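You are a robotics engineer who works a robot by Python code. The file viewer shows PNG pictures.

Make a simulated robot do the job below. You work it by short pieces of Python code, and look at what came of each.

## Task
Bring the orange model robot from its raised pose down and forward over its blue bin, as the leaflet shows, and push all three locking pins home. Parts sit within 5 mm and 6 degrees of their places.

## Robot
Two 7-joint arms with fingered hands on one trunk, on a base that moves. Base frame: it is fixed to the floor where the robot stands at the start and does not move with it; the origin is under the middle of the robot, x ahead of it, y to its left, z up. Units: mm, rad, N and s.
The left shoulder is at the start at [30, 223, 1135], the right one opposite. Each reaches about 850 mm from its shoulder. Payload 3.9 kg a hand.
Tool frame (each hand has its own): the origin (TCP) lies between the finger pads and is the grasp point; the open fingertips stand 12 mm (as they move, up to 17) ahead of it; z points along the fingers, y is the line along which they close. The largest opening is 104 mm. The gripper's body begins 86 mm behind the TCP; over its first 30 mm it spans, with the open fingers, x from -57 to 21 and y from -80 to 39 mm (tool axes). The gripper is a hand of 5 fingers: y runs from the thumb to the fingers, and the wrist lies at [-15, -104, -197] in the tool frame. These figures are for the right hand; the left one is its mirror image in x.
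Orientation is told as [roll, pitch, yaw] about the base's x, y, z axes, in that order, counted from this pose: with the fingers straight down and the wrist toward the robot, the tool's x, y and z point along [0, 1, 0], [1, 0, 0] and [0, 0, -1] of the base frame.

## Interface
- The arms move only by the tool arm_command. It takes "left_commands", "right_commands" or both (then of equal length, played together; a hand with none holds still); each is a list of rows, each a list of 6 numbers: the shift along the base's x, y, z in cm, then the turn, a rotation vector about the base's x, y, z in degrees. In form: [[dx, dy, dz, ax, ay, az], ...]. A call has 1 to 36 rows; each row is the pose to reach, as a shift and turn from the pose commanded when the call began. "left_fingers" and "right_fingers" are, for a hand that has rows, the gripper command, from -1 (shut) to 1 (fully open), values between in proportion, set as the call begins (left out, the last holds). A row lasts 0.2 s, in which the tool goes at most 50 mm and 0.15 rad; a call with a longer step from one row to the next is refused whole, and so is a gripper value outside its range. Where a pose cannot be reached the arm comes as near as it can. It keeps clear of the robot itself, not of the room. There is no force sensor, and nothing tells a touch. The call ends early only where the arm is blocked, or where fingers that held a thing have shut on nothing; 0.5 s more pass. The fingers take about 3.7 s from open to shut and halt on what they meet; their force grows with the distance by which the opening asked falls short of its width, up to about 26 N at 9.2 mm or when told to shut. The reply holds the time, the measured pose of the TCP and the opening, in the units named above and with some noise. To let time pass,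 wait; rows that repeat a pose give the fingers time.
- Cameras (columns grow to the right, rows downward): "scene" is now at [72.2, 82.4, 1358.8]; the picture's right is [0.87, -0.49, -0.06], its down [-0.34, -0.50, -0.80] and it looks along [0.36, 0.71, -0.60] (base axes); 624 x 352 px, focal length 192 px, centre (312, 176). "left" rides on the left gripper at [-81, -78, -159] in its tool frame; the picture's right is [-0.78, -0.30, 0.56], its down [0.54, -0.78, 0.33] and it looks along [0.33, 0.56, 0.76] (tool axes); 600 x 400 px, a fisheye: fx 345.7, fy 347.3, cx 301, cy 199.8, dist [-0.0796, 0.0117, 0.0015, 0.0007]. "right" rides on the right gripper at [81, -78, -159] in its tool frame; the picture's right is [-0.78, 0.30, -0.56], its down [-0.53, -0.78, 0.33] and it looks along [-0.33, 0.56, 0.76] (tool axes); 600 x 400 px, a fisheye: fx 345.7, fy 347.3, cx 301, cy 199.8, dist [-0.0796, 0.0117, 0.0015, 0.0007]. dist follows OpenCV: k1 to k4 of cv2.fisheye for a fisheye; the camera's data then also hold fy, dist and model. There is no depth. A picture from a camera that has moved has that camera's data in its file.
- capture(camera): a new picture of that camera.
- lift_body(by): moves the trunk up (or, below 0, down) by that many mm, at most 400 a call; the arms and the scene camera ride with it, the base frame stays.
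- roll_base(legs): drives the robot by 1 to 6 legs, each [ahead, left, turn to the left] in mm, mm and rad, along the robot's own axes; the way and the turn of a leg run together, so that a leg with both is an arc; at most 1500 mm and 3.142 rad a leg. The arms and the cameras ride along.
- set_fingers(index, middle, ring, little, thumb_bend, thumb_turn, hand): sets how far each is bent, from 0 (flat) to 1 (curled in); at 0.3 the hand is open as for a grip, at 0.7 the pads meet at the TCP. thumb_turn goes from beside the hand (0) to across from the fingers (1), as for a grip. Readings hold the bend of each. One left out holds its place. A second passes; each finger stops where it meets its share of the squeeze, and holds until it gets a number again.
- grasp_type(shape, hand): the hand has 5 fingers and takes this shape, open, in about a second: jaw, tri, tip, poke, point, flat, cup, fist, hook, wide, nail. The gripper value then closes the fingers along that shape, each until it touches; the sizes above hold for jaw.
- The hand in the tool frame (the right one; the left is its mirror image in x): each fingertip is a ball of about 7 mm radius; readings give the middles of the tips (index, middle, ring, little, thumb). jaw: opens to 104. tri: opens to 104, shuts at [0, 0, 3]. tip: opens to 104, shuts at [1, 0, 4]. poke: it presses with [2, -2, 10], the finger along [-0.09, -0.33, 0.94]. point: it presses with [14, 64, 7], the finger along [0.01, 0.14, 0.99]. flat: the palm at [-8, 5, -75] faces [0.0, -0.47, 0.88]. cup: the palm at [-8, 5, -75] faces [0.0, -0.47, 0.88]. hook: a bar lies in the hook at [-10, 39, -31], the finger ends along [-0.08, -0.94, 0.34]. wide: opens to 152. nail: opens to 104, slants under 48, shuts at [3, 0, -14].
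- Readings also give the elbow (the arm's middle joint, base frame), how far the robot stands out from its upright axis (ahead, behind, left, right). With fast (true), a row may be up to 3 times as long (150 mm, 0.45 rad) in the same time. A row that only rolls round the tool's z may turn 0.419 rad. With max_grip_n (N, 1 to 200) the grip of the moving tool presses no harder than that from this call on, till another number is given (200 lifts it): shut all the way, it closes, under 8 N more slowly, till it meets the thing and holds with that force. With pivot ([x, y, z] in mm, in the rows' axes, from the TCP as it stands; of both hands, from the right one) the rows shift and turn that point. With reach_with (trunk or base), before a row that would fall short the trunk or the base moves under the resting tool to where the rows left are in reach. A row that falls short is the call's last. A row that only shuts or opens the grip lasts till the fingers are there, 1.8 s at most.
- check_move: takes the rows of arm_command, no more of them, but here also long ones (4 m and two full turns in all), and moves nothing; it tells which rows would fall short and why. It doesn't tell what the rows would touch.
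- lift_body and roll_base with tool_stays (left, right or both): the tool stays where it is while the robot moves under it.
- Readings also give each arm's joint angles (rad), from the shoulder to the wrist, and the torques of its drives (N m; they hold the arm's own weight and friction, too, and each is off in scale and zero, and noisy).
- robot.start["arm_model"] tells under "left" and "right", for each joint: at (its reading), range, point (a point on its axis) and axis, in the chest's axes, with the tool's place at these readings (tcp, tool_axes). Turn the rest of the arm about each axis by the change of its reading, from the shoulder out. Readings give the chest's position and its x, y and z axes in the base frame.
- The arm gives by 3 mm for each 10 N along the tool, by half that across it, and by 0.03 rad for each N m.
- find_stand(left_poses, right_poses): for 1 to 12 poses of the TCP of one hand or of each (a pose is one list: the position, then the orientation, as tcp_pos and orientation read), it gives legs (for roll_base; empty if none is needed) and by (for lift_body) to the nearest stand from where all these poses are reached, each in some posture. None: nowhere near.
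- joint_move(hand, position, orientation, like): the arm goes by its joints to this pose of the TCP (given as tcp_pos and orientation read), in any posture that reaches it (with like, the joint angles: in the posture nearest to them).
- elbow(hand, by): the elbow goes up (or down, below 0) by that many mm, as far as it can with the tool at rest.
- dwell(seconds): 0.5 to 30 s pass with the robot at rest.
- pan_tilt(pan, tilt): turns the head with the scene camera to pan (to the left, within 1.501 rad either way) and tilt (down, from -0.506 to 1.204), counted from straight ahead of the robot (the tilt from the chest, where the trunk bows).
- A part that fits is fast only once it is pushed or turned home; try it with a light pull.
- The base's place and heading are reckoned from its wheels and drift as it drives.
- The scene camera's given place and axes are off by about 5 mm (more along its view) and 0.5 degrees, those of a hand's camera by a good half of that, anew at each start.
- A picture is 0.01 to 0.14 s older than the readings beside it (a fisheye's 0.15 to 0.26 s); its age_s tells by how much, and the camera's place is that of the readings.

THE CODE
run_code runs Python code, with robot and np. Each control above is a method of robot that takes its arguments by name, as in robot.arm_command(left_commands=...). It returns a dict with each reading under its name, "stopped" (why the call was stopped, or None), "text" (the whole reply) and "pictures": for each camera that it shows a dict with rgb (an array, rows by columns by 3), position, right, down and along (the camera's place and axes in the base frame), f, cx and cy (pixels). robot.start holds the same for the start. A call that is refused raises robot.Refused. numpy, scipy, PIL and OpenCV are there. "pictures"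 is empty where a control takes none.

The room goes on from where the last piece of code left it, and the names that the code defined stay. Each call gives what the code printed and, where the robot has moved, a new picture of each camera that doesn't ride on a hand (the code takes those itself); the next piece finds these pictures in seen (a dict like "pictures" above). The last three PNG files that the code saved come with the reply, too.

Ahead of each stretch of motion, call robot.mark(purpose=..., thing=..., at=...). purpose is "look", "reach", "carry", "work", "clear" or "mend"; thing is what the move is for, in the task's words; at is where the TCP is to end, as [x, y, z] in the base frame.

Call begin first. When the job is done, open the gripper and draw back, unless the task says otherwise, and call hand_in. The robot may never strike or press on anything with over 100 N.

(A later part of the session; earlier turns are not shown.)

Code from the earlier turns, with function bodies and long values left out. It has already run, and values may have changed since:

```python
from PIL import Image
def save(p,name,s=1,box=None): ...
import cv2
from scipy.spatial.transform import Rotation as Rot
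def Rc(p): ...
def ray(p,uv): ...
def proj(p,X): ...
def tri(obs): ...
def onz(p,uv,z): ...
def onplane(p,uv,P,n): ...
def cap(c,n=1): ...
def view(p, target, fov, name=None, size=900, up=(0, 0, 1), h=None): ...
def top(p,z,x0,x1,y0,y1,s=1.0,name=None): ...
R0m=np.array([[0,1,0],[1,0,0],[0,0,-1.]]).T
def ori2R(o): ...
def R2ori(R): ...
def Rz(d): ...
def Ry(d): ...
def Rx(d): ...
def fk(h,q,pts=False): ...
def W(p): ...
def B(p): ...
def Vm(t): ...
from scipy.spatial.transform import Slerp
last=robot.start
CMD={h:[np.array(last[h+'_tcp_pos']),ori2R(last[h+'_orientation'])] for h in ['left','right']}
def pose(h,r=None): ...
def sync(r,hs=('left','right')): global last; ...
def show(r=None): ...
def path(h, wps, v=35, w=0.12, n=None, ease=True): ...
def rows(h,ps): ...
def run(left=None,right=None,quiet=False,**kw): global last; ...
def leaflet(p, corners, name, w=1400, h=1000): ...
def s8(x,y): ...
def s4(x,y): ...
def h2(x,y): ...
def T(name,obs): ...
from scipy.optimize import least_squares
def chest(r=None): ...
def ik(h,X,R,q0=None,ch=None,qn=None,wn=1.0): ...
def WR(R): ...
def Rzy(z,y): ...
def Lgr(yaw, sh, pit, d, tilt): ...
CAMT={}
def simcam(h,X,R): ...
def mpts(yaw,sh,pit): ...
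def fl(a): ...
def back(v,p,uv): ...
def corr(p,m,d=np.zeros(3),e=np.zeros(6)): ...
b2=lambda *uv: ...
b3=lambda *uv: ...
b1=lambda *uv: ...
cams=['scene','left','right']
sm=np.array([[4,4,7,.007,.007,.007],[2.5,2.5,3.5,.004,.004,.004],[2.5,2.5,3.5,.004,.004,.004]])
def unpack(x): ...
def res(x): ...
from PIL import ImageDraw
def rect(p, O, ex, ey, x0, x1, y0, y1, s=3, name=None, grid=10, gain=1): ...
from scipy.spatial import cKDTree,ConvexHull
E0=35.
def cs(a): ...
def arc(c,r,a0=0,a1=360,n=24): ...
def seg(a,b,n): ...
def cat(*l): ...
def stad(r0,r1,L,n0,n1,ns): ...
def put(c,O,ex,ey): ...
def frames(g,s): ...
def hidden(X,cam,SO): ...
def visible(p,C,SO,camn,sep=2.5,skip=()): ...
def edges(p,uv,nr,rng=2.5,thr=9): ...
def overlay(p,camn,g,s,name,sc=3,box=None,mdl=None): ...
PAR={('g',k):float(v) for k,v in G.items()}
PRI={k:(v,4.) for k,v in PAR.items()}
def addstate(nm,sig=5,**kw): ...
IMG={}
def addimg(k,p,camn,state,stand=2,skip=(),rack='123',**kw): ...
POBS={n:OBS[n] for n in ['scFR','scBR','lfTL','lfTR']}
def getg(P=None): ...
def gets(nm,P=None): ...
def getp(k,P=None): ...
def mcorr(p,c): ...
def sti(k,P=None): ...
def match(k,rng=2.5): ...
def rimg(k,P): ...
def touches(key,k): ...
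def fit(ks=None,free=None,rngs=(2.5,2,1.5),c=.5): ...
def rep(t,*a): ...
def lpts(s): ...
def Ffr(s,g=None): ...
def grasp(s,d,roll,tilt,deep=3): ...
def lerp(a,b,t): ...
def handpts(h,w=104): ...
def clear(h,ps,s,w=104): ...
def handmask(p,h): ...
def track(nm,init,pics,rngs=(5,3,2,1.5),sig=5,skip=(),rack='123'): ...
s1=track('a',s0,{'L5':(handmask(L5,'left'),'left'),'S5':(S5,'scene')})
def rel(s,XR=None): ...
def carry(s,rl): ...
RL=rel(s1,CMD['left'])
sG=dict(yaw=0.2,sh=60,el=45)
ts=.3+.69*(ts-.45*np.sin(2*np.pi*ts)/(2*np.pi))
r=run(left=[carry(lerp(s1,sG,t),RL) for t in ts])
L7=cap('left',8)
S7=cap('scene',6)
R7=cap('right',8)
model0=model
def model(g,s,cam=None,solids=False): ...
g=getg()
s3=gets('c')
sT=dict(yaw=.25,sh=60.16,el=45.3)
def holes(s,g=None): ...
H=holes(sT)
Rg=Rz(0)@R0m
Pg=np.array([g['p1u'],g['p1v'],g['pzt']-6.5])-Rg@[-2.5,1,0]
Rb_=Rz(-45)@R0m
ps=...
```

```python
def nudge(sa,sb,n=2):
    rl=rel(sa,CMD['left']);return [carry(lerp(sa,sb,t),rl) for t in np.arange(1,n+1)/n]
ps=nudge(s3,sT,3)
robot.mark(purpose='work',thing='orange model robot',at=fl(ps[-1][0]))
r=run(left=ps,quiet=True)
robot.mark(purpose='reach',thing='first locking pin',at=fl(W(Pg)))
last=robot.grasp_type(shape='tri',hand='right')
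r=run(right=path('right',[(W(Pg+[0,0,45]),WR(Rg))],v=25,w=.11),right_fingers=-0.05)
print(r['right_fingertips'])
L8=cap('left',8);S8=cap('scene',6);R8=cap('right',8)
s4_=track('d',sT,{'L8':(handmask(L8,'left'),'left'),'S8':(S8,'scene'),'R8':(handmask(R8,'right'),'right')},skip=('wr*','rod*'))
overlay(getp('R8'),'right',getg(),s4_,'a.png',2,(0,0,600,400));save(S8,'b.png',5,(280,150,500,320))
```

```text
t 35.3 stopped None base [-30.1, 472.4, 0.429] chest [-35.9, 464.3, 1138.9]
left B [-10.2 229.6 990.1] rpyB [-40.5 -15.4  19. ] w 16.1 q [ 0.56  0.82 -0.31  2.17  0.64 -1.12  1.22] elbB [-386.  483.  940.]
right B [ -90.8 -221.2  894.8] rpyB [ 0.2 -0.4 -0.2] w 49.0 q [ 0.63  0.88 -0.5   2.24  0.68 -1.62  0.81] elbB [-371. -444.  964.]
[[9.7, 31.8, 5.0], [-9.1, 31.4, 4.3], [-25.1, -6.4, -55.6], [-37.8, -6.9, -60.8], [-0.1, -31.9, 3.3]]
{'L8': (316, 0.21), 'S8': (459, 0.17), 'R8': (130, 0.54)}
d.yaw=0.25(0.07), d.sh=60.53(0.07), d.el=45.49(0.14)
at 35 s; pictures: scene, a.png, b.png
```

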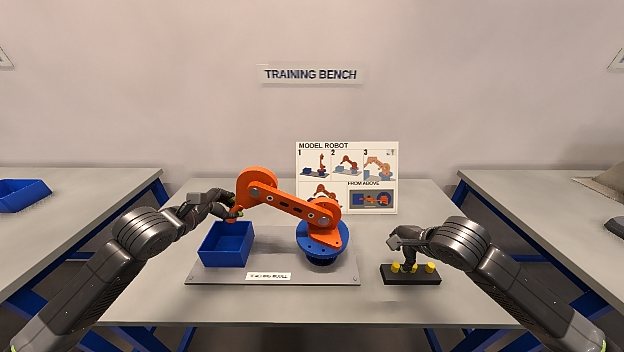

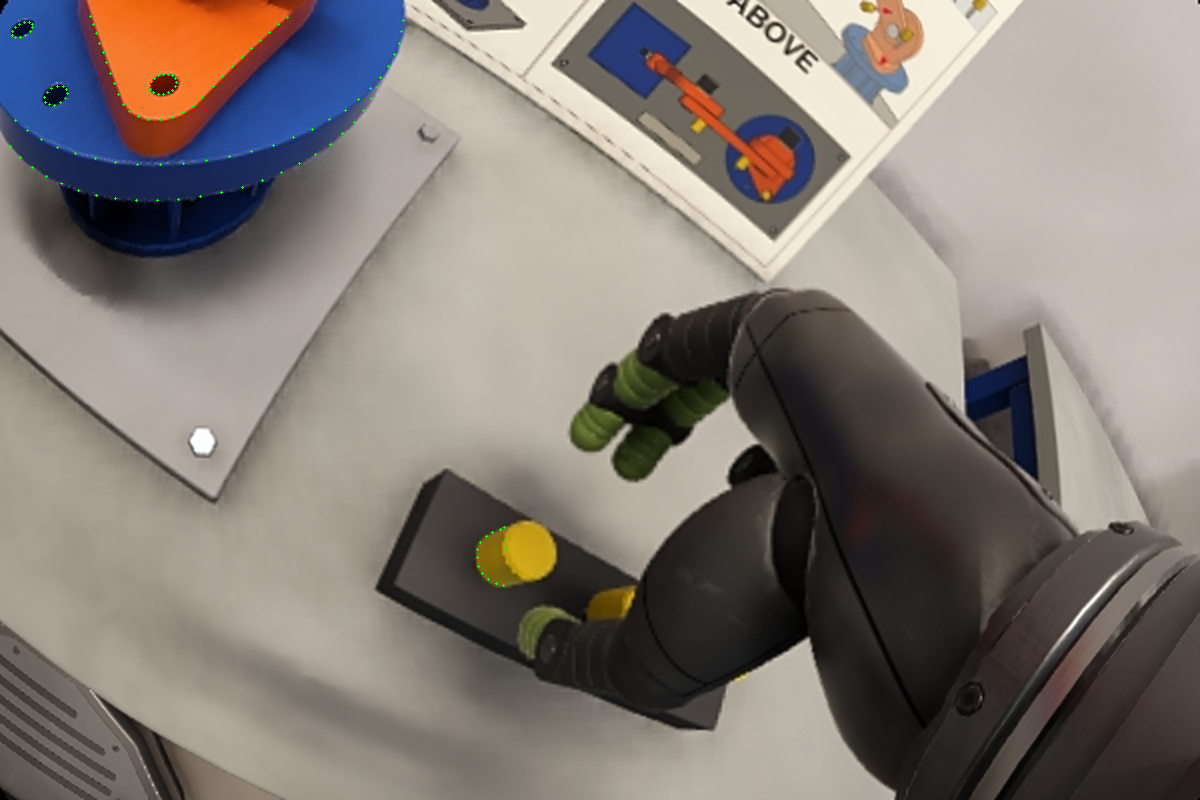

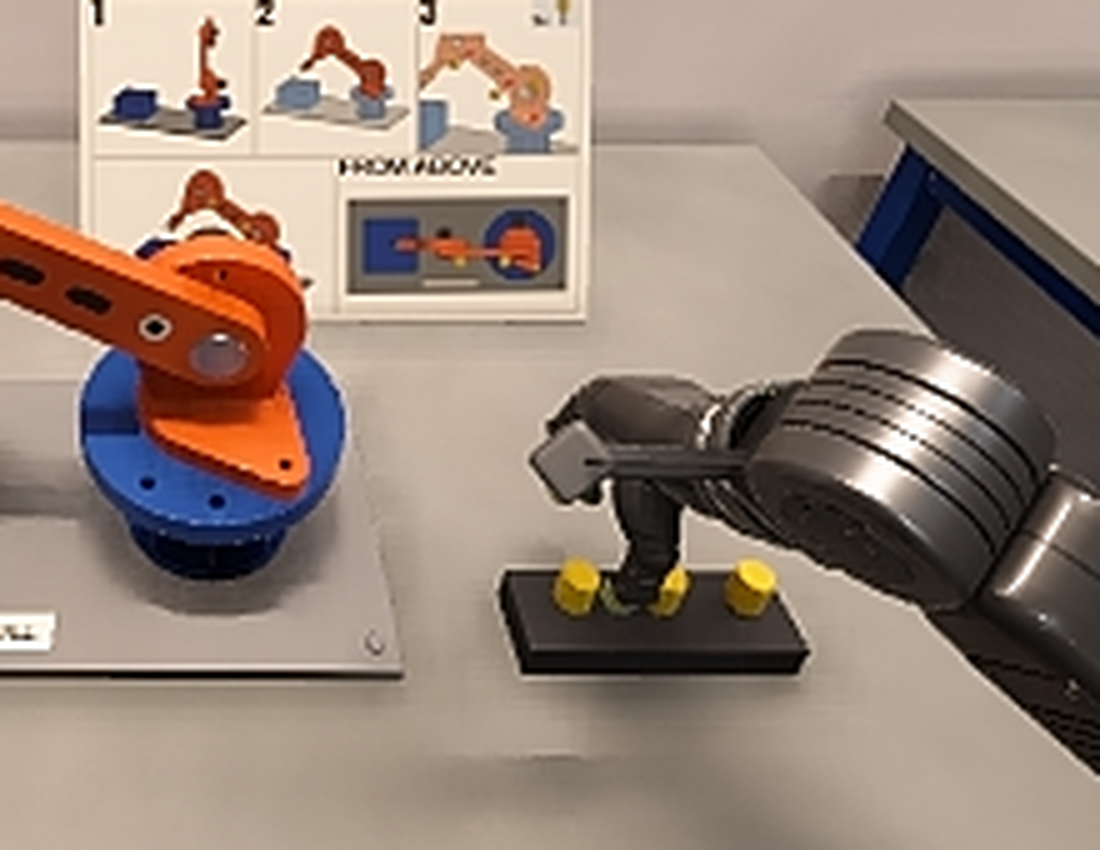

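```python
def trimask(p):
    m=np.zeros((400,600),np.uint8)
    cv2.fillPoly(m,[np.array([(1200,520),(1090,510),(840,275),(760,280),(640,310),(560,430),(620,490),(680,500),(625,560),(625,610),(540,595),(505,640),(540,695),(690,720),(810,650),(860,760),(900,800),(1200,800)])//2],1)
    p['mask']=m;return p
trimask(R8);IMG['R8']['skip']=('pin2*','pin3*');IMG['S8']['skip']=('pin2*','wr*','rod*')
POBS['scFR']['R8']=h2(202,441);POBS['scBR']['R8']=h2(429,131)
se=np.array([.7,.7,.7,.002,.002,.002])
fit(rngs=(2.5,1.5,1.5));rep('g');rep('s','d','s');rep('m');rep('e','R8')
def camtool(h):
    t=np.array([81 if h=='right' else -81,-78,-159.3]);M=CAMT['left'][1].copy()
    if h=='right': M=np.diag([-1,1,1])@M@np.diag([-1,1,1])
    return t,M
def toolof(p,h):
    t,M=camtool(h);R=Rc(p).T@M;U,_,Vt=np.linalg.svd(R);R=U@Vt;return p['position']-R@t,R
def truetool(k):
    I=IMG[k];return toolof(corr(I['p'],np.zeros(6),e=np.array([PAR[('e',k,j)] for j in range(6)])*se),I['cam'])
g=getg();Xt,Rt=truetool('R8');print(B(Xt),B(toolof(R8,'right')[0]),B(CMD['right'][0]),Rt.T@(W([g['p1u'],g['p1v'],g['pzt']])-Xt))
tips=np.array([[9.4,31.6,4.5],[-9.4,31.6,4.5],[0,-31.7,3.3]]);uv=proj(getp('R8'),Xt+tips@Rt.T)
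im=Image.fromarray(R8['rgb']).crop((220,170,380,370)).resize((800,1000),Image.LANCZOS);D=ImageDraw.Draw(im)
for (a,b),t in zip((uv+.5-[220,170])*5,tips):
    rr=5*7*346/np.linalg.norm(t-camtool('right')[0]);D.ellipse([a-rr,b-rr,a+rr,b+rr],outline=(255,0,0))
im.save('a.png');overlay(getp('R8'),'right',getg(),gets('d'),'b.png',3,(0,0,400,340))
```

```text
{'S0': (0, 0.0), 'L0': (192, 0.23), 'R0': (78, 0.23), 'S1': (423, 0.18), 'L1': (93, 0.15), 'R1': (341, 0.2), 'L2': (546, 0.22), 'R2': (259, 0.2), 'S3': (466, 0.22), 'L3': (511, 0.22), 'R3': (251, 0.23), 'L4': (374, 0.26), 'L5': (343, 0.25), 'S5': (443, 0.19), 'L6': (462, 0.25), 'S6': (482, 0.22), 'R6': (266, 0.22), 'L7': (314, 0.22), 'S7': (469, 0.18), 'R7': (298, 0.23), 'L8': (314, 0.18), 'S8': (428, 0.16), 'R8': (154, 0.34)}
cu=-10.83(0.51), cv=-9.99(0.53), zb=902.47(0.91), Rb=81.80(0.15), tb=17.33(0.16), rh=67.06(0.14), a1=180.21(0.15), a2=215.23(0.18), rho=4.07(0.04), zt=919.47(0.90), at=215.07(0.10), Rt=46.18(0.12), rt=13.17(0.10), zs=977.41(0.88), Lu=200.32(0.38), rp=40.00(0.10), nd1=7.58(0.14), nd0=-12.41(0.15), na1=26.62(0.14), ra0=26.75(0.14), ra1=20.28(0.07), Rd=51.43(0.11), rcS=15.92(0.18), rcE=12.99(0.06), nc=29.20(0.17), rr=8.59(0.05), eh1=45.94(0.81), eh2=90.75(0.19), shh=60.09(0.87), lp=84.75(3.61), wp=16.57(1.73), rrod=11.88(0.17), lw=142.32(0.69), rw=15.22(0.24), nw=12.68(0.63), nrod=-1.72(0.63), pu0=-122.00(4.00), pu1=96.00(4.00), pv0=-120.00(4.00), pv1=388.00(4.00), pz=808.35(1.11), pa=0.07(0.19), bu0=-71.74(0.99), bu1=45.85(1.13), bv0=230.35(0.70), bv1=349.43(0.90), bz=888.31(1.03), tu=-222.00(4.00), tz=802.00(4.00), p1u=-90.58(0.60), p1v=-221.06(0.61), p2u=-90.42(0.64), p2v=-271.28(0.67), p3u=-90.30(0.70), p3v=-321.62(0.74), pzt=856.16(1.02), pr=9.88(0.04), ph=22.83(0.22), rho2=4.87(0.06), a0=145.00(0.21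), sh0=0.00(2.00), eh0=0.38(0.93)
s.yaw=-70.05(0.12), s.sh=0.06(0.08), s.el=0.16(0.08), d.yaw=0.22(0.12), d.sh=60.50(0.10), d.el=45.54(0.16)
scene.0=0.76(0.22), scene.1=0.19(0.30), scene.2=-0.72(0.16), scene.3=0.50(0.29), scene.4=-0.26(0.23), scene.5=0.50(0.18), left.0=0.80(0.27), left.1=-0.51(0.27), left.2=0.60(0.24), left.3=2.31(0.25), left.4=0.57(0.33), left.5=0.67(0.30), right.0=-0.12(0.31), right.1=-0.16(0.31), right.2=-0.65(0.24), right.3=0.82(0.38), right.4=-0.31(0.35), right.5=-0.38(0.36)
R8.0=-0.68(0.70), R8.1=0.22(0.72), R8.2=-0.04(0.69), R8.3=-0.29(0.77), R8.4=-0.28(0.81), R8.5=2.01(0.66)
[ -90.501 -219.797  895.998] [ -90.396 -219.944  896.136] [ -91.898 -218.547  895.18 ] [-1.319 -0.232 39.831]
at 35 s; pictures: a.png, b.png
```

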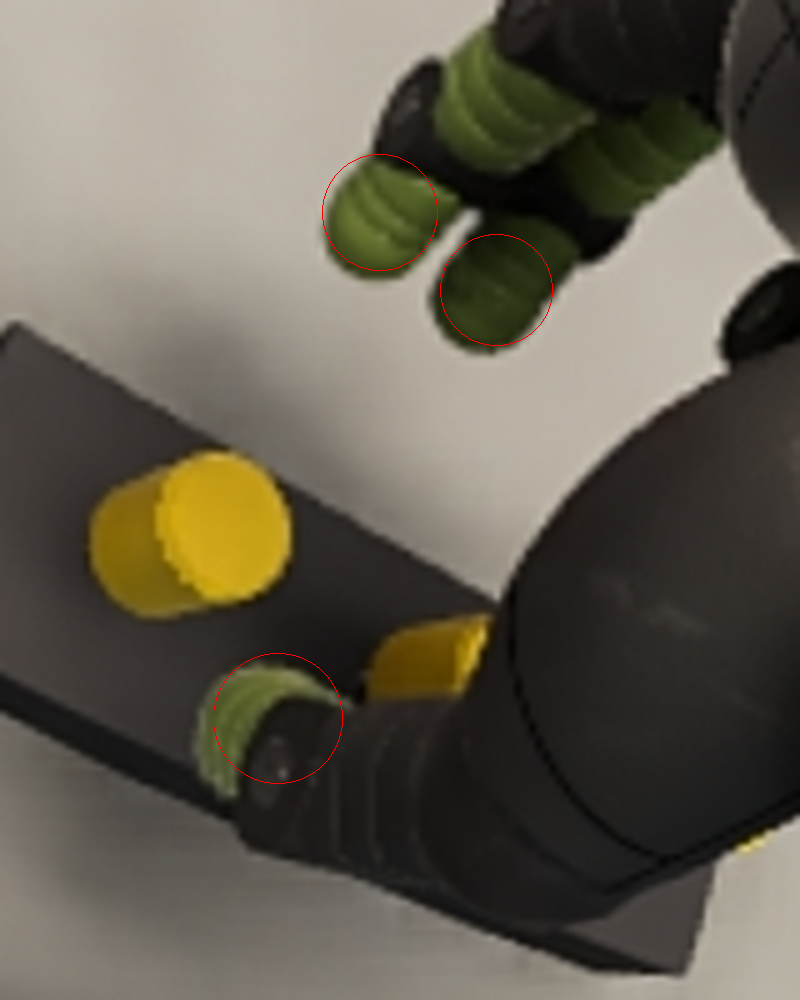

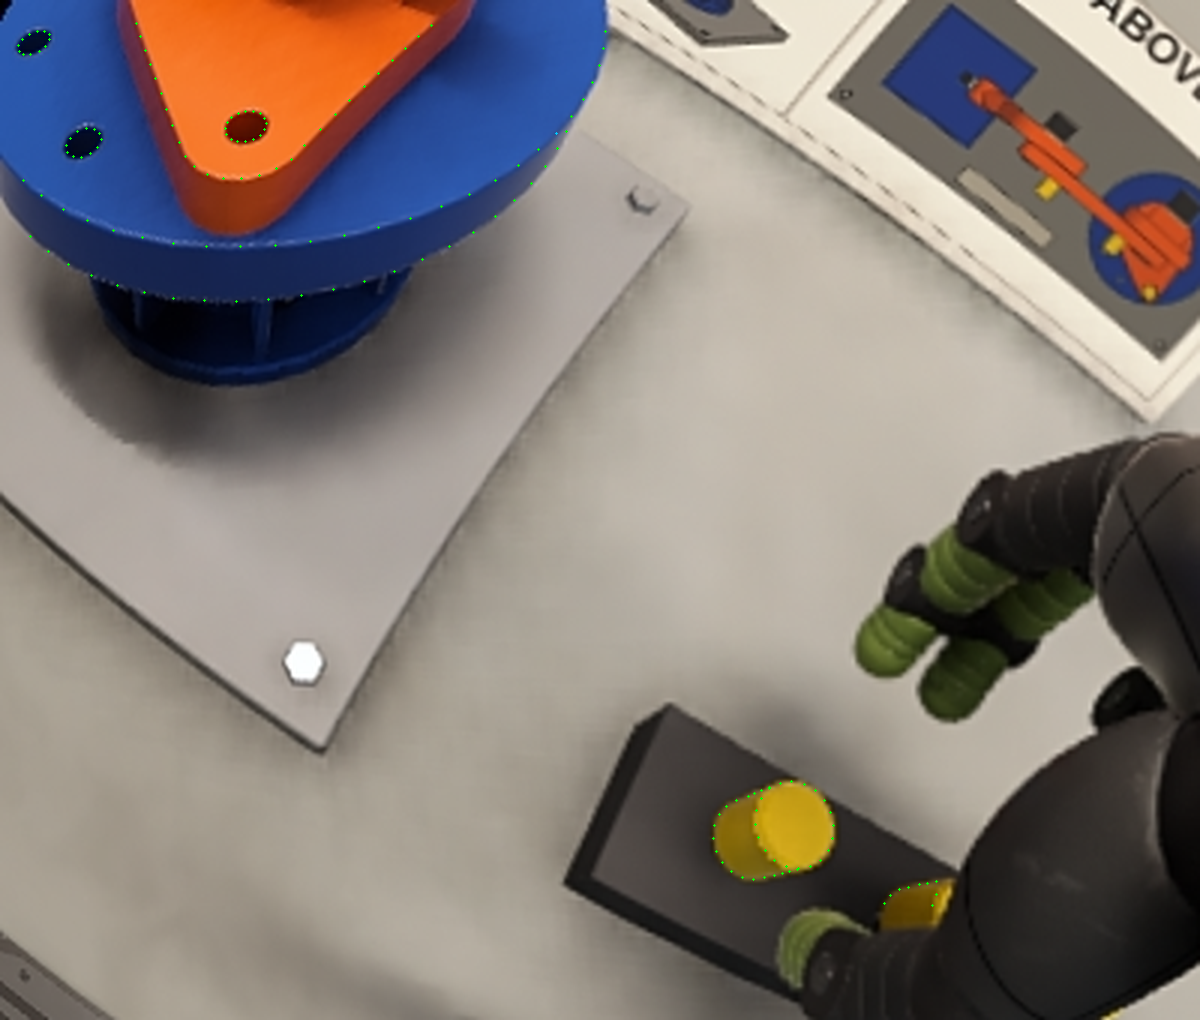

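```python
PIN0=np.array([.4,1.,-7.])
Xg=W([g['p1u'],g['p1v'],g['pzt']])-WR(Rg)@PIN0-.5*(Xt-CMD['right'][0])
r=run(right=path('right',[(Xg,None)],v=12),right_fingers=-0.3)
R9=cap('right',6);print(B(toolof(R9,'right')[0]),B(Xg))
r=run(right=[tuple(CMD['right'])],right_fingers=-1);print(r['right_fingertips'])
R10=cap('right',6);print(B(toolof(R10,'right')[0]))
save(R9,'a.png',5,(200,170,400,350));save(R10,'b.png',5,(200,170,400,350))
```

```text
t 37.2 stopped None base [-30.1, 472.4, 0.429] chest [-36.0, 464.4, 1138.9]
left B [-10.4 229.7 989.9] rpyB [-40.3 -15.1  19.1] w 16.1 q [ 0.56  0.82 -0.31  2.17  0.64 -1.12  1.22] elbB [-386.  483.  940.]
right B [ -91.5 -219.2  849.7] rpyB [0.  0.  0.1] w 36.5 q [ 0.52  0.88 -0.53  2.21  0.58 -1.5   0.81] elbB [-391. -446.  949.]
[ -93.512 -219.623  850.571] [ -92.274 -220.831  848.756]
t 39.2 stopped None base [-30.1, 472.4, 0.429] chest [-35.9, 464.5, 1138.9]
left B [ -9.5 230.2 990. ] rpyB [-40.5 -15.1  19.1] w 16.4 q [ 0.55  0.82 -0.31  2.17  0.64 -1.12  1.22] elbB [-386.  483.  940.]
right B [ -91.5 -219.   849.7] rpyB [0.  0.  0.1] w 11.8 q [ 0.52  0.88 -0.54  2.21  0.58 -1.5   0.81] elbB [-391. -446.  949.]
[[9.3, 12.8, 3.9], [-8.5, 13.2, 4.2], [-24.9, -7.5, -61.1], [-35.8, -6.8, -67.8], [-0.3, -13.4, 2.6]]
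[ -93.573 -219.49   850.566]
at 39 s; pictures: scene, a.png, b.png
```

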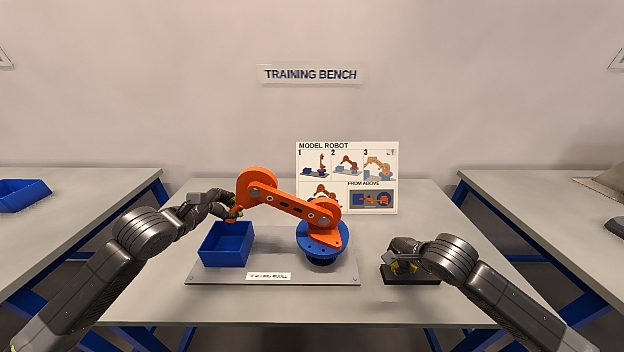

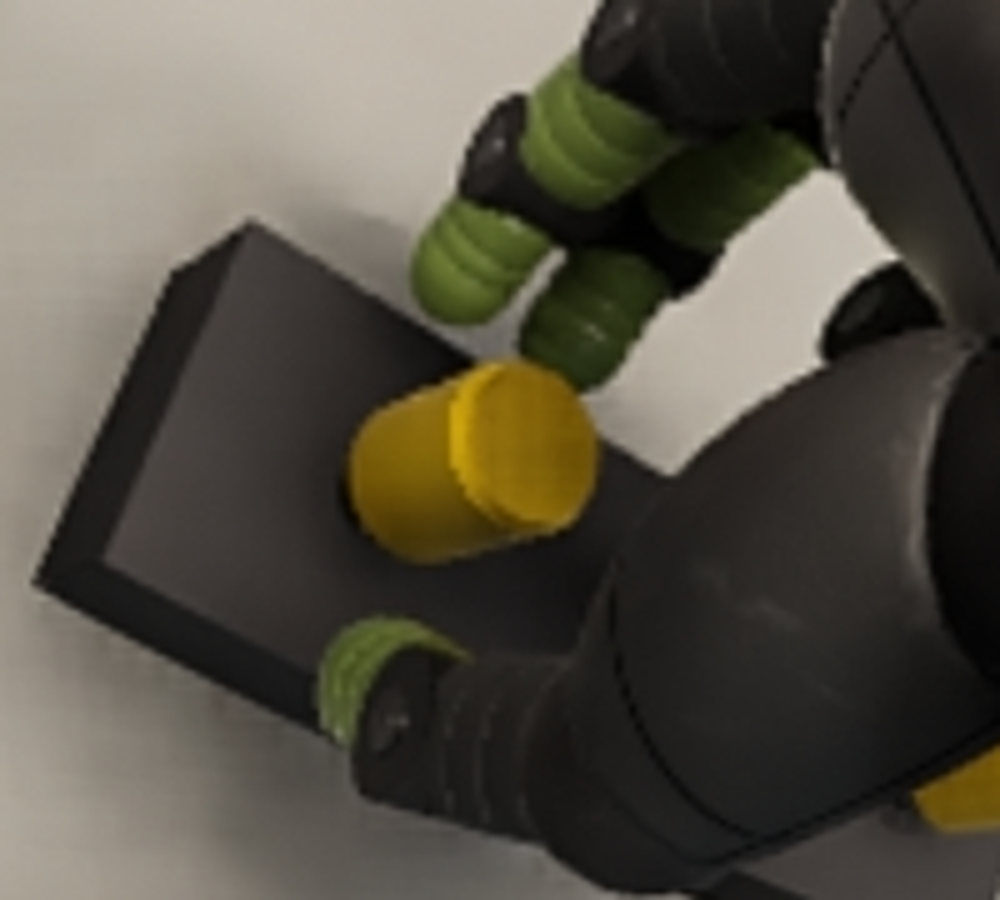

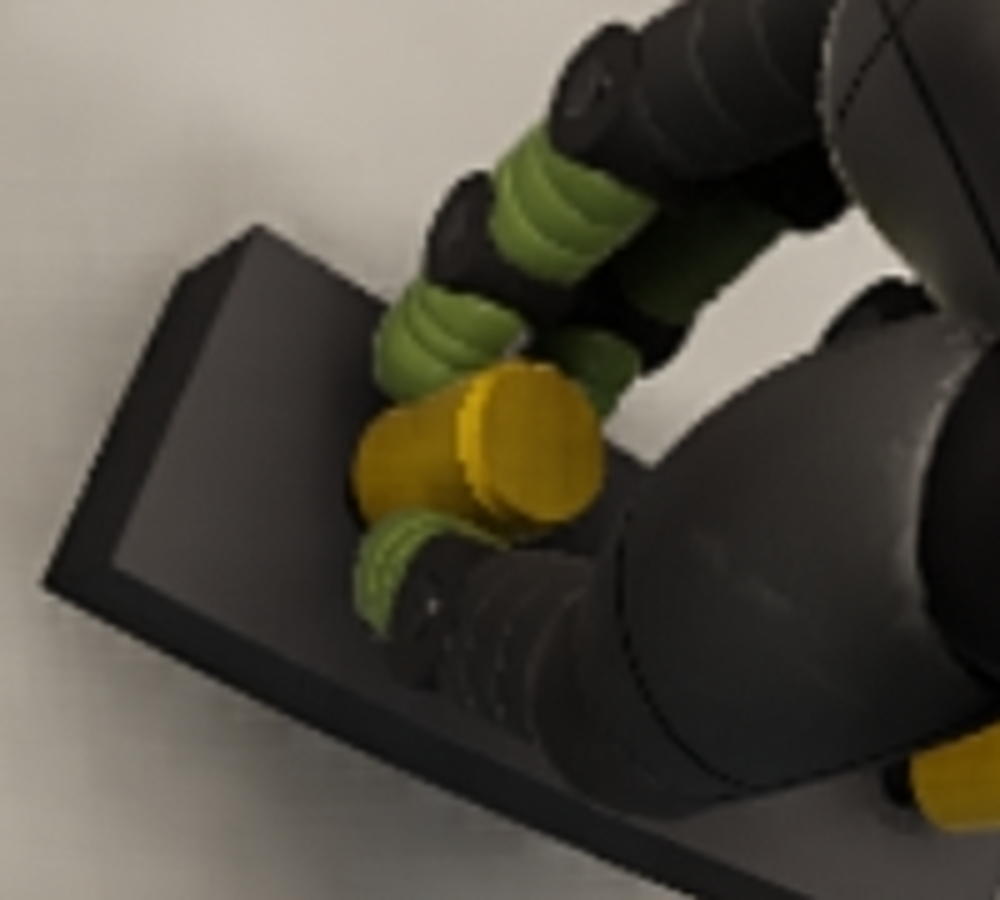

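```python
H=holes(gets('d'))
robot.mark(purpose='carry',thing='first locking pin',at=fl(W(H['B'][0]+[0,0,17])))
r=run(right=path('right',[(CMD['right'][0]+[0,0,55],None)],v=10));print(r['right_fingertips'])
R11=cap('right',10);S11=cap('scene',6);print(B(toolof(R11,'right')[0]))
save(R11,'a.png',6,(190,180,360,340));save(S11,'b.png',8,(360,210,460,300))
```

```text
t 40.8 stopped None base [-30.1, 472.4, 0.429] chest [-35.9, 464.6, 1138.9]
left B [ -9.5 230.3 989.9] rpyB [-40.5 -15.1  19.1] w 16.4 q [ 0.55  0.82 -0.31  2.17  0.64 -1.12  1.22] elbB [-386.  483.  940.]
right B [ -92.3 -220.8  907.3] rpyB [0.  0.  0.1] w 11.7 q [ 0.65  0.88 -0.48  2.25  0.71 -1.65  0.8 ] elbB [-367. -446.  966.]
[[8.9, 12.1, 3.3], [-8.3, 13.7, 3.9], [-24.4, -4.5, -64.6], [-37.9, -6.8, -70.7], [-0.3, -13.4, 2.6]]
[ -91.755 -221.302  907.534]
at 41 s; pictures: scene, a.png, b.png
```

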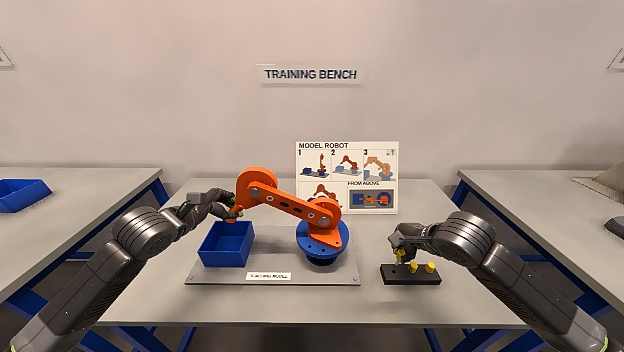

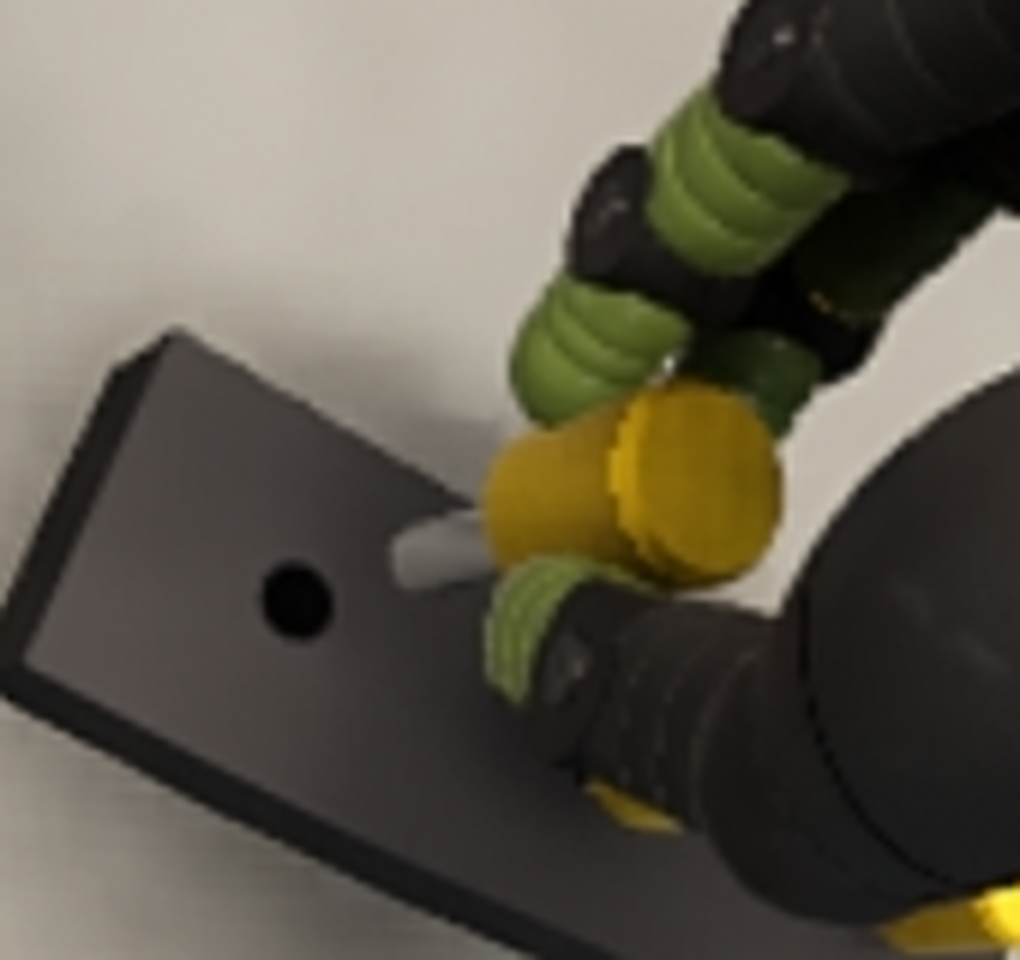

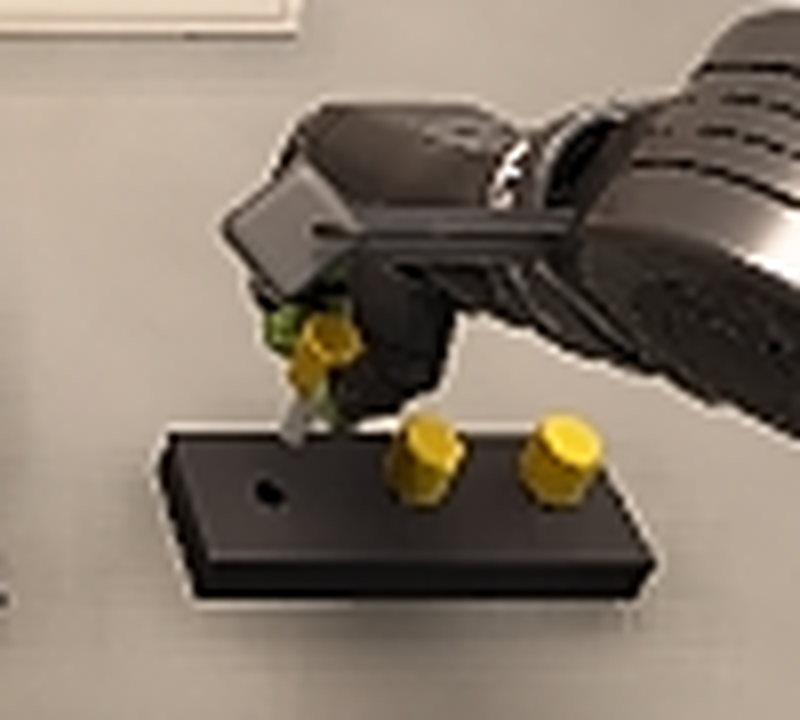

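```python
def toolcam(p,h='right'):
    q=dict(p);t,M=camtool(h);q['position']=t;q['right'],q['down'],q['along']=M
    return corr(q,np.array([PAR[('m',h,j)] for j in range(6)])*sm[cams.index(h)])
PS=dict(pr=10.,ph=24.,ct=1.5,cb=.5,rs=3.8,ls=28.,cp=1.2)
def pinfr(v):
    a=np.array([np.tan(np.radians(v['a'])),np.tan(np.radians(v['b'])),1]);a/=np.linalg.norm(a)
    e1=np.cross([0,1,0],a);e1/=np.linalg.norm(e1);return np.array([v['x'],v['y'],v['z']]),a,e1,np.cross(a,e1)
def pinpts(v):
    T_,a,e1,e2=pinfr(v);c=cs(np.arange(48)*7.5)@np.array([e1,e2])
    ring=lambda z,r_:T_+z*a+r_*c
    L=v['ph']+v['ls']
    return [np.r_[ring(0,v['pr']-v['ct']),ring(v['ct'],v['pr']),ring(v['ph']-v['cb'],v['pr']),ring(v['ph'],v['pr']-v['cb'])],np.r_[ring(v['ph'],v['rs']),ring(L-v['cp'],v['rs']),ring(L,v['rs']-v['cp'])]]
THUMB=np.array([(267,292),(269,276),(276,269),(288,269),(304,276),(325,278),(325,330),(275,330)],np.float32)
def fitpin(p,v0,free,name=None,shaft=True,thumb=True,sg=None,rngs=(4,3,2,1.5,1.5)):
    q=toolcam(p);v=dict(v0);sgs=dict(x=3,y=3,z=3,a=4,b=4,pr=1,ph=3,ls=6,rs=1);sgs.update(sg or {})
    for rng in rngs:
        Pp=pinpts(v);sel=[];hh=None
        for b,P in enumerate(Pp[:2 if shaft else 1]):
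            uv=proj(q,P);hv=ConvexHull(uv).vertices
            if b==0: hh=uv[hv].astype(np.float32)
            for i,j in zip(hv,np.roll(hv,-1)):
                d=uv[j]-uv[i];L=np.linalg.norm(d);n=max(1,int(L/1.5))
                for t in (np.arange(n)+.5)/n:
                    u=uv[i]+t*d
                    if thumb and cv2.pointPolygonTest(THUMB,tuple(map(float,u)),True)>-1: continue
                    if b==1 and cv2.pointPolygonTest(hh,tuple(map(float,u)),True)>-2.5: continue
                    sel.append((b,i,j,t,*u,d[1]/L,-d[0]/L,min(1,np.sqrt(L/1.5))))
        s_=np.array(sel);off,w=edges(p,s_[:,4:6],s_[:,6:8],rng,6);tg=s_[:,4:6]+off[:,None]*s_[:,6:8];w=w*s_[:,8]
        def f(x):
            vv=dict(v,**dict(zip(free,x)));Pp=pinpts(vv);A=proj(q,np.concatenate(Pp));o=(s_[:,0]*len(Pp[0])).astype(int)
            u=A[o+s_[:,1].astype(int)]*(1-s_[:,3:4])+A[o+s_[:,2].astype(int)]*s_[:,3:4]
            return np.r_[((u-tg)*s_[:,6:8]).sum(1)*w/.6,[(x[i]-v0[k])/sgs[k] for i,k in enumerate(free)]]
        so=least_squares(f,[v[k] for k in free],loss='soft_l1',f_scale=.5);v.update(zip(free,so.x))
    sd_=np.sqrt(np.diag(np.linalg.inv(so.jac.T@so.jac)));T_,a,_,_=pinfr(v);tip=T_+a*(v['ph']+v['ls'])
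    print(' '.join('%s=%.2f(%.2f)'%(k,v[k],e) for k,e in zip(free,sd_)),'tip',tip.round(2),'tip px',proj(q,tip).round(2),'res',np.median(np.abs(so.fun)).round(2))
    if name:
        im=Image.fromarray(p['rgb']).crop((225,220,335,310)).resize((990,810),Image.LANCZOS);D=ImageDraw.Draw(im)
        for a_,b_ in (s_[:,4:6]+.5-[225,220])*9: D.ellipse([a_-1.5,b_-1.5,a_+1.5,b_+1.5],fill=(0,255,255))
        im.save(name)
    return v
v9=fitpin(R9,dict(PS,x=0,y=1,z=-7,a=0,b=0),['x','y','z','ph'],'a.png',shaft=False,thumb=False)
Xt,Rt=toolof(R9,'right');print(Rt.T@(W([g['p1u'],g['p1v'],g['pzt']+.7])-Xt),Rt.T@[0,0,-1])
v10=fitpin(R10,v9,['x','y','z','a','b'],shaft=False)
v11=fitpin(R11,v10,['x','y','z','a','b','ls','rs'],'b.png')
```

```text
x=0.41(0.60) y=0.22(0.60) z=-10.44(1.02) ph=23.67(0.55) tip [ 0.41  0.22 41.23] tip px [261.86 273.18] res 0.21
[-1.402  2.937 -6.3  ] [-0.003  0.001  1.   ]
x=-1.33(1.46) y=1.53(1.60) z=-9.29(2.15) a=1.47(2.16) b=-1.84(2.64) tip [-0.   -0.13 42.34] tip px [261.43 274.16] res 0.39
x=-2.57(1.53) y=1.48(1.52) z=-7.59(2.14) a=2.85(2.43) b=0.44(2.16) ls=31.84(3.47) rs=3.64(0.17) tip [ 0.19  1.9  47.86] tip px [258.5  272.67] res 0.35
at 41 s; pictures: a.png, b.png
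```

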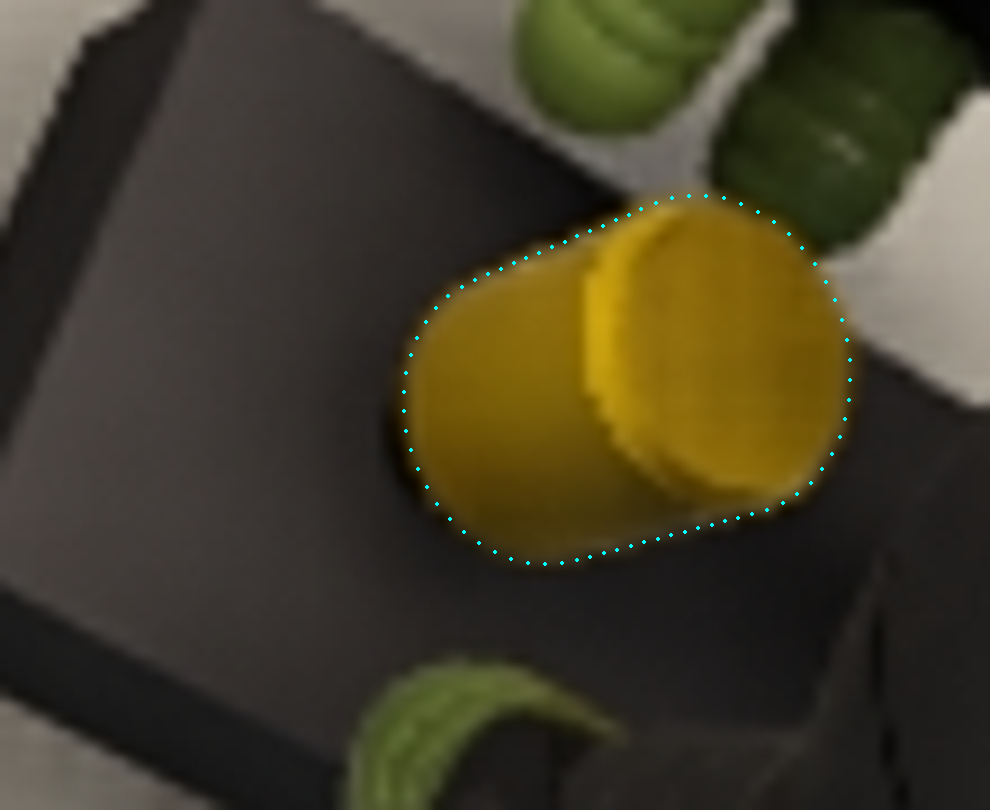

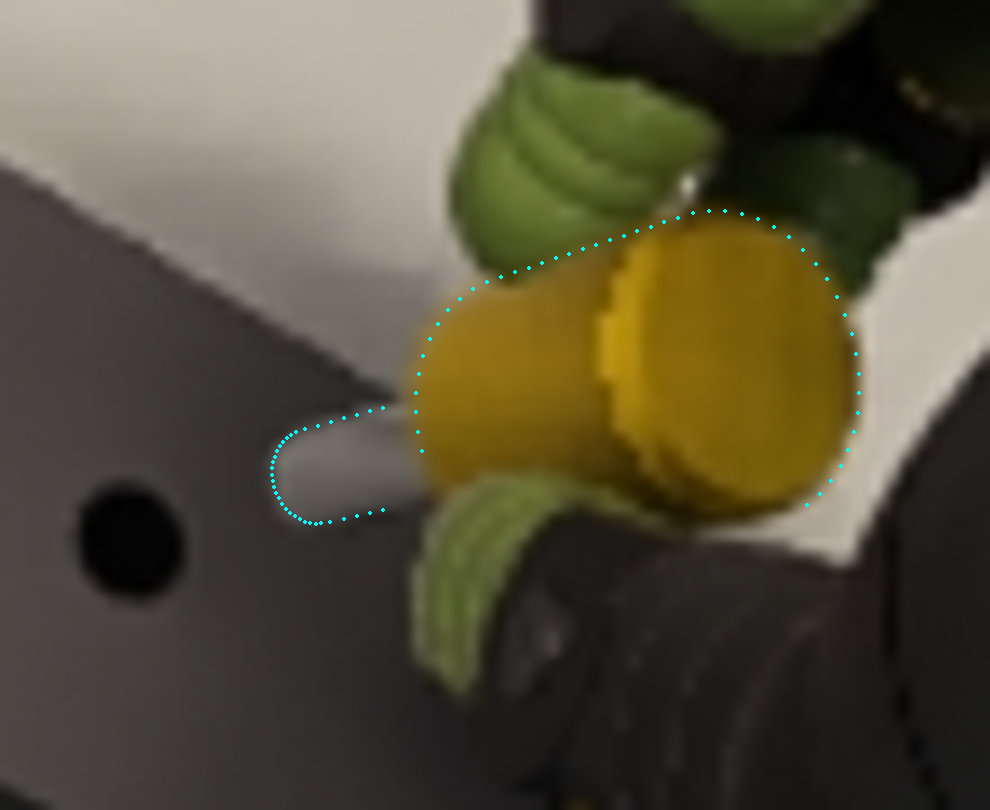

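```python
def Rins(ax,phi): return Rzy(ax,[0,np.sin(np.radians(phi)),np.cos(np.radians(phi))])
hp,ax=H['E'];Re=Rins(ax,100);TIP=np.array([.4,1.6,47])
Xe=hp-25*ax-Re@TIP
Rmid=Slerp([0,1],Rot.from_matrix([Rg,Re]))(.5).as_matrix()
ps=path('right',[(W([-150,-75,1010]),WR(Rmid)),(W(Xe-12*ax),WR(Re)),(W(Xe),None)],v=30,w=.115)
print(len(ps),clear('right',ps,sT,14),[B(X+R@TIP).round() for X,R in ps[::3]]);c=robot.check_move(right_commands=rows('right',ps))['text'];print(c)
if c.startswith('every'):
    robot.mark(purpose='carry',thing='first locking pin',at=fl(W(hp-17*ax)))
    r=run(right=ps)
    R12=cap('right',10);L12=cap('left',10);S12=cap('scene',6)
    save(R12,'a.png',2);save(L12,'b.png',2)
```

```text
20 [104.  91.  78.  67.  63.  58.  56.  56.  68.  78.  82.  80.  78.  77.  77.  75.  74.  73.  71.  59.] [array([ -93., -211.,  866.]), array([-101., -179.,  896.]), array([-109., -138.,  935.]), array([-117.,  -87.,  981.]), array([ -98.,  -11., 1009.]), array([ -85.,   59., 1033.]), array([ -76.,  120., 1053.])]
right hand would fall short: row 6, 7, 8, 9, 10, 11, 12, 13, 14, 15 (row 6: joint 4 at its end (1 is at the shoulder); short by 9.0 mm and 0.052 rad; another posture of the arm reaches the last pose; with reach_with the robot looks for a place from which the rows are in reach)
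right fingertips at the last pose, as now bent (base frame): [[314.0, 749.0, 1047.0], [313.0, 754.0, 1063.0], [257.0, 711.0, 1083.0], [251.0, 710.0, 1095.0], [323.0, 728.0, 1060.0]]
at 41 s; pictures: scene
```

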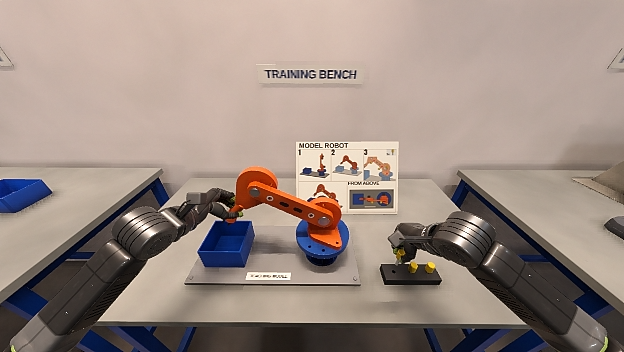

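```python
Rmid=Ry(-25)@Rz(65)@R0m
ps=path('right',[(W([-120,-25,1020]),WR(Rmid)),(W(Xe),WR(Re))],v=30,w=.12)
print(len(ps),clear('right',ps,sT,14),[B(X+R@TIP).round() for X,R in ps[::3]]);c=robot.check_move(right_commands=rows('right',ps))['text'];print(c)
if c.startswith('every') and clear('right',ps,sT,14).min()>20:
    robot.mark(purpose='carry',thing='first locking pin',at=fl(W(hp-17*ax)))
    r=run(right=ps)
    R12=cap('right',10);L12=cap('left',10);S12=cap('scene',6)
    save(R12,'a.png',2);save(L12,'b.png',2)
```

```text
21 [100.  83.  65.  56.  50.  43.  44.  40.  40.  40.  41.  45.  48.  50.  52.  54.  56.  57.  58.  59.  59.] [array([ -91., -206.,  866.]), array([ -94., -158.,  896.]), array([-96., -99., 932.]), array([-99., -30., 974.]), array([-84.,  19., 998.]), array([ -72.,   64., 1021.]), array([ -65.,  104., 1043.])]
every row is in reach
right fingertips at the last pose, as now bent (base frame): [[314.0, 749.0, 1047.0], [313.0, 754.0, 1063.0], [257.0, 711.0, 1083.0], [251.0, 710.0, 1095.0], [323.0, 728.0, 1060.0]]
t 46.3 stopped None base [-30.1, 472.4, 0.429] chest [-36.5, 466.1, 1138.9]
left B [ -8.8 230.5 990.3] rpyB [-40.2 -15.2  19. ] w 16.6 q [ 0.55  0.82 -0.31  2.17  0.64 -1.12  1.22] elbB [-386.  483.  940.]
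right B [-111.2  124.1 1058.7] rpyB [-90.    9.9  90.5] w 11.2 q [ 1.33  0.23 -1.5   2.28 -0.09 -1.4  -0.35] elbB [-196. -251. 1040.]
at 46 s; pictures: scene, a.png, b.png
```

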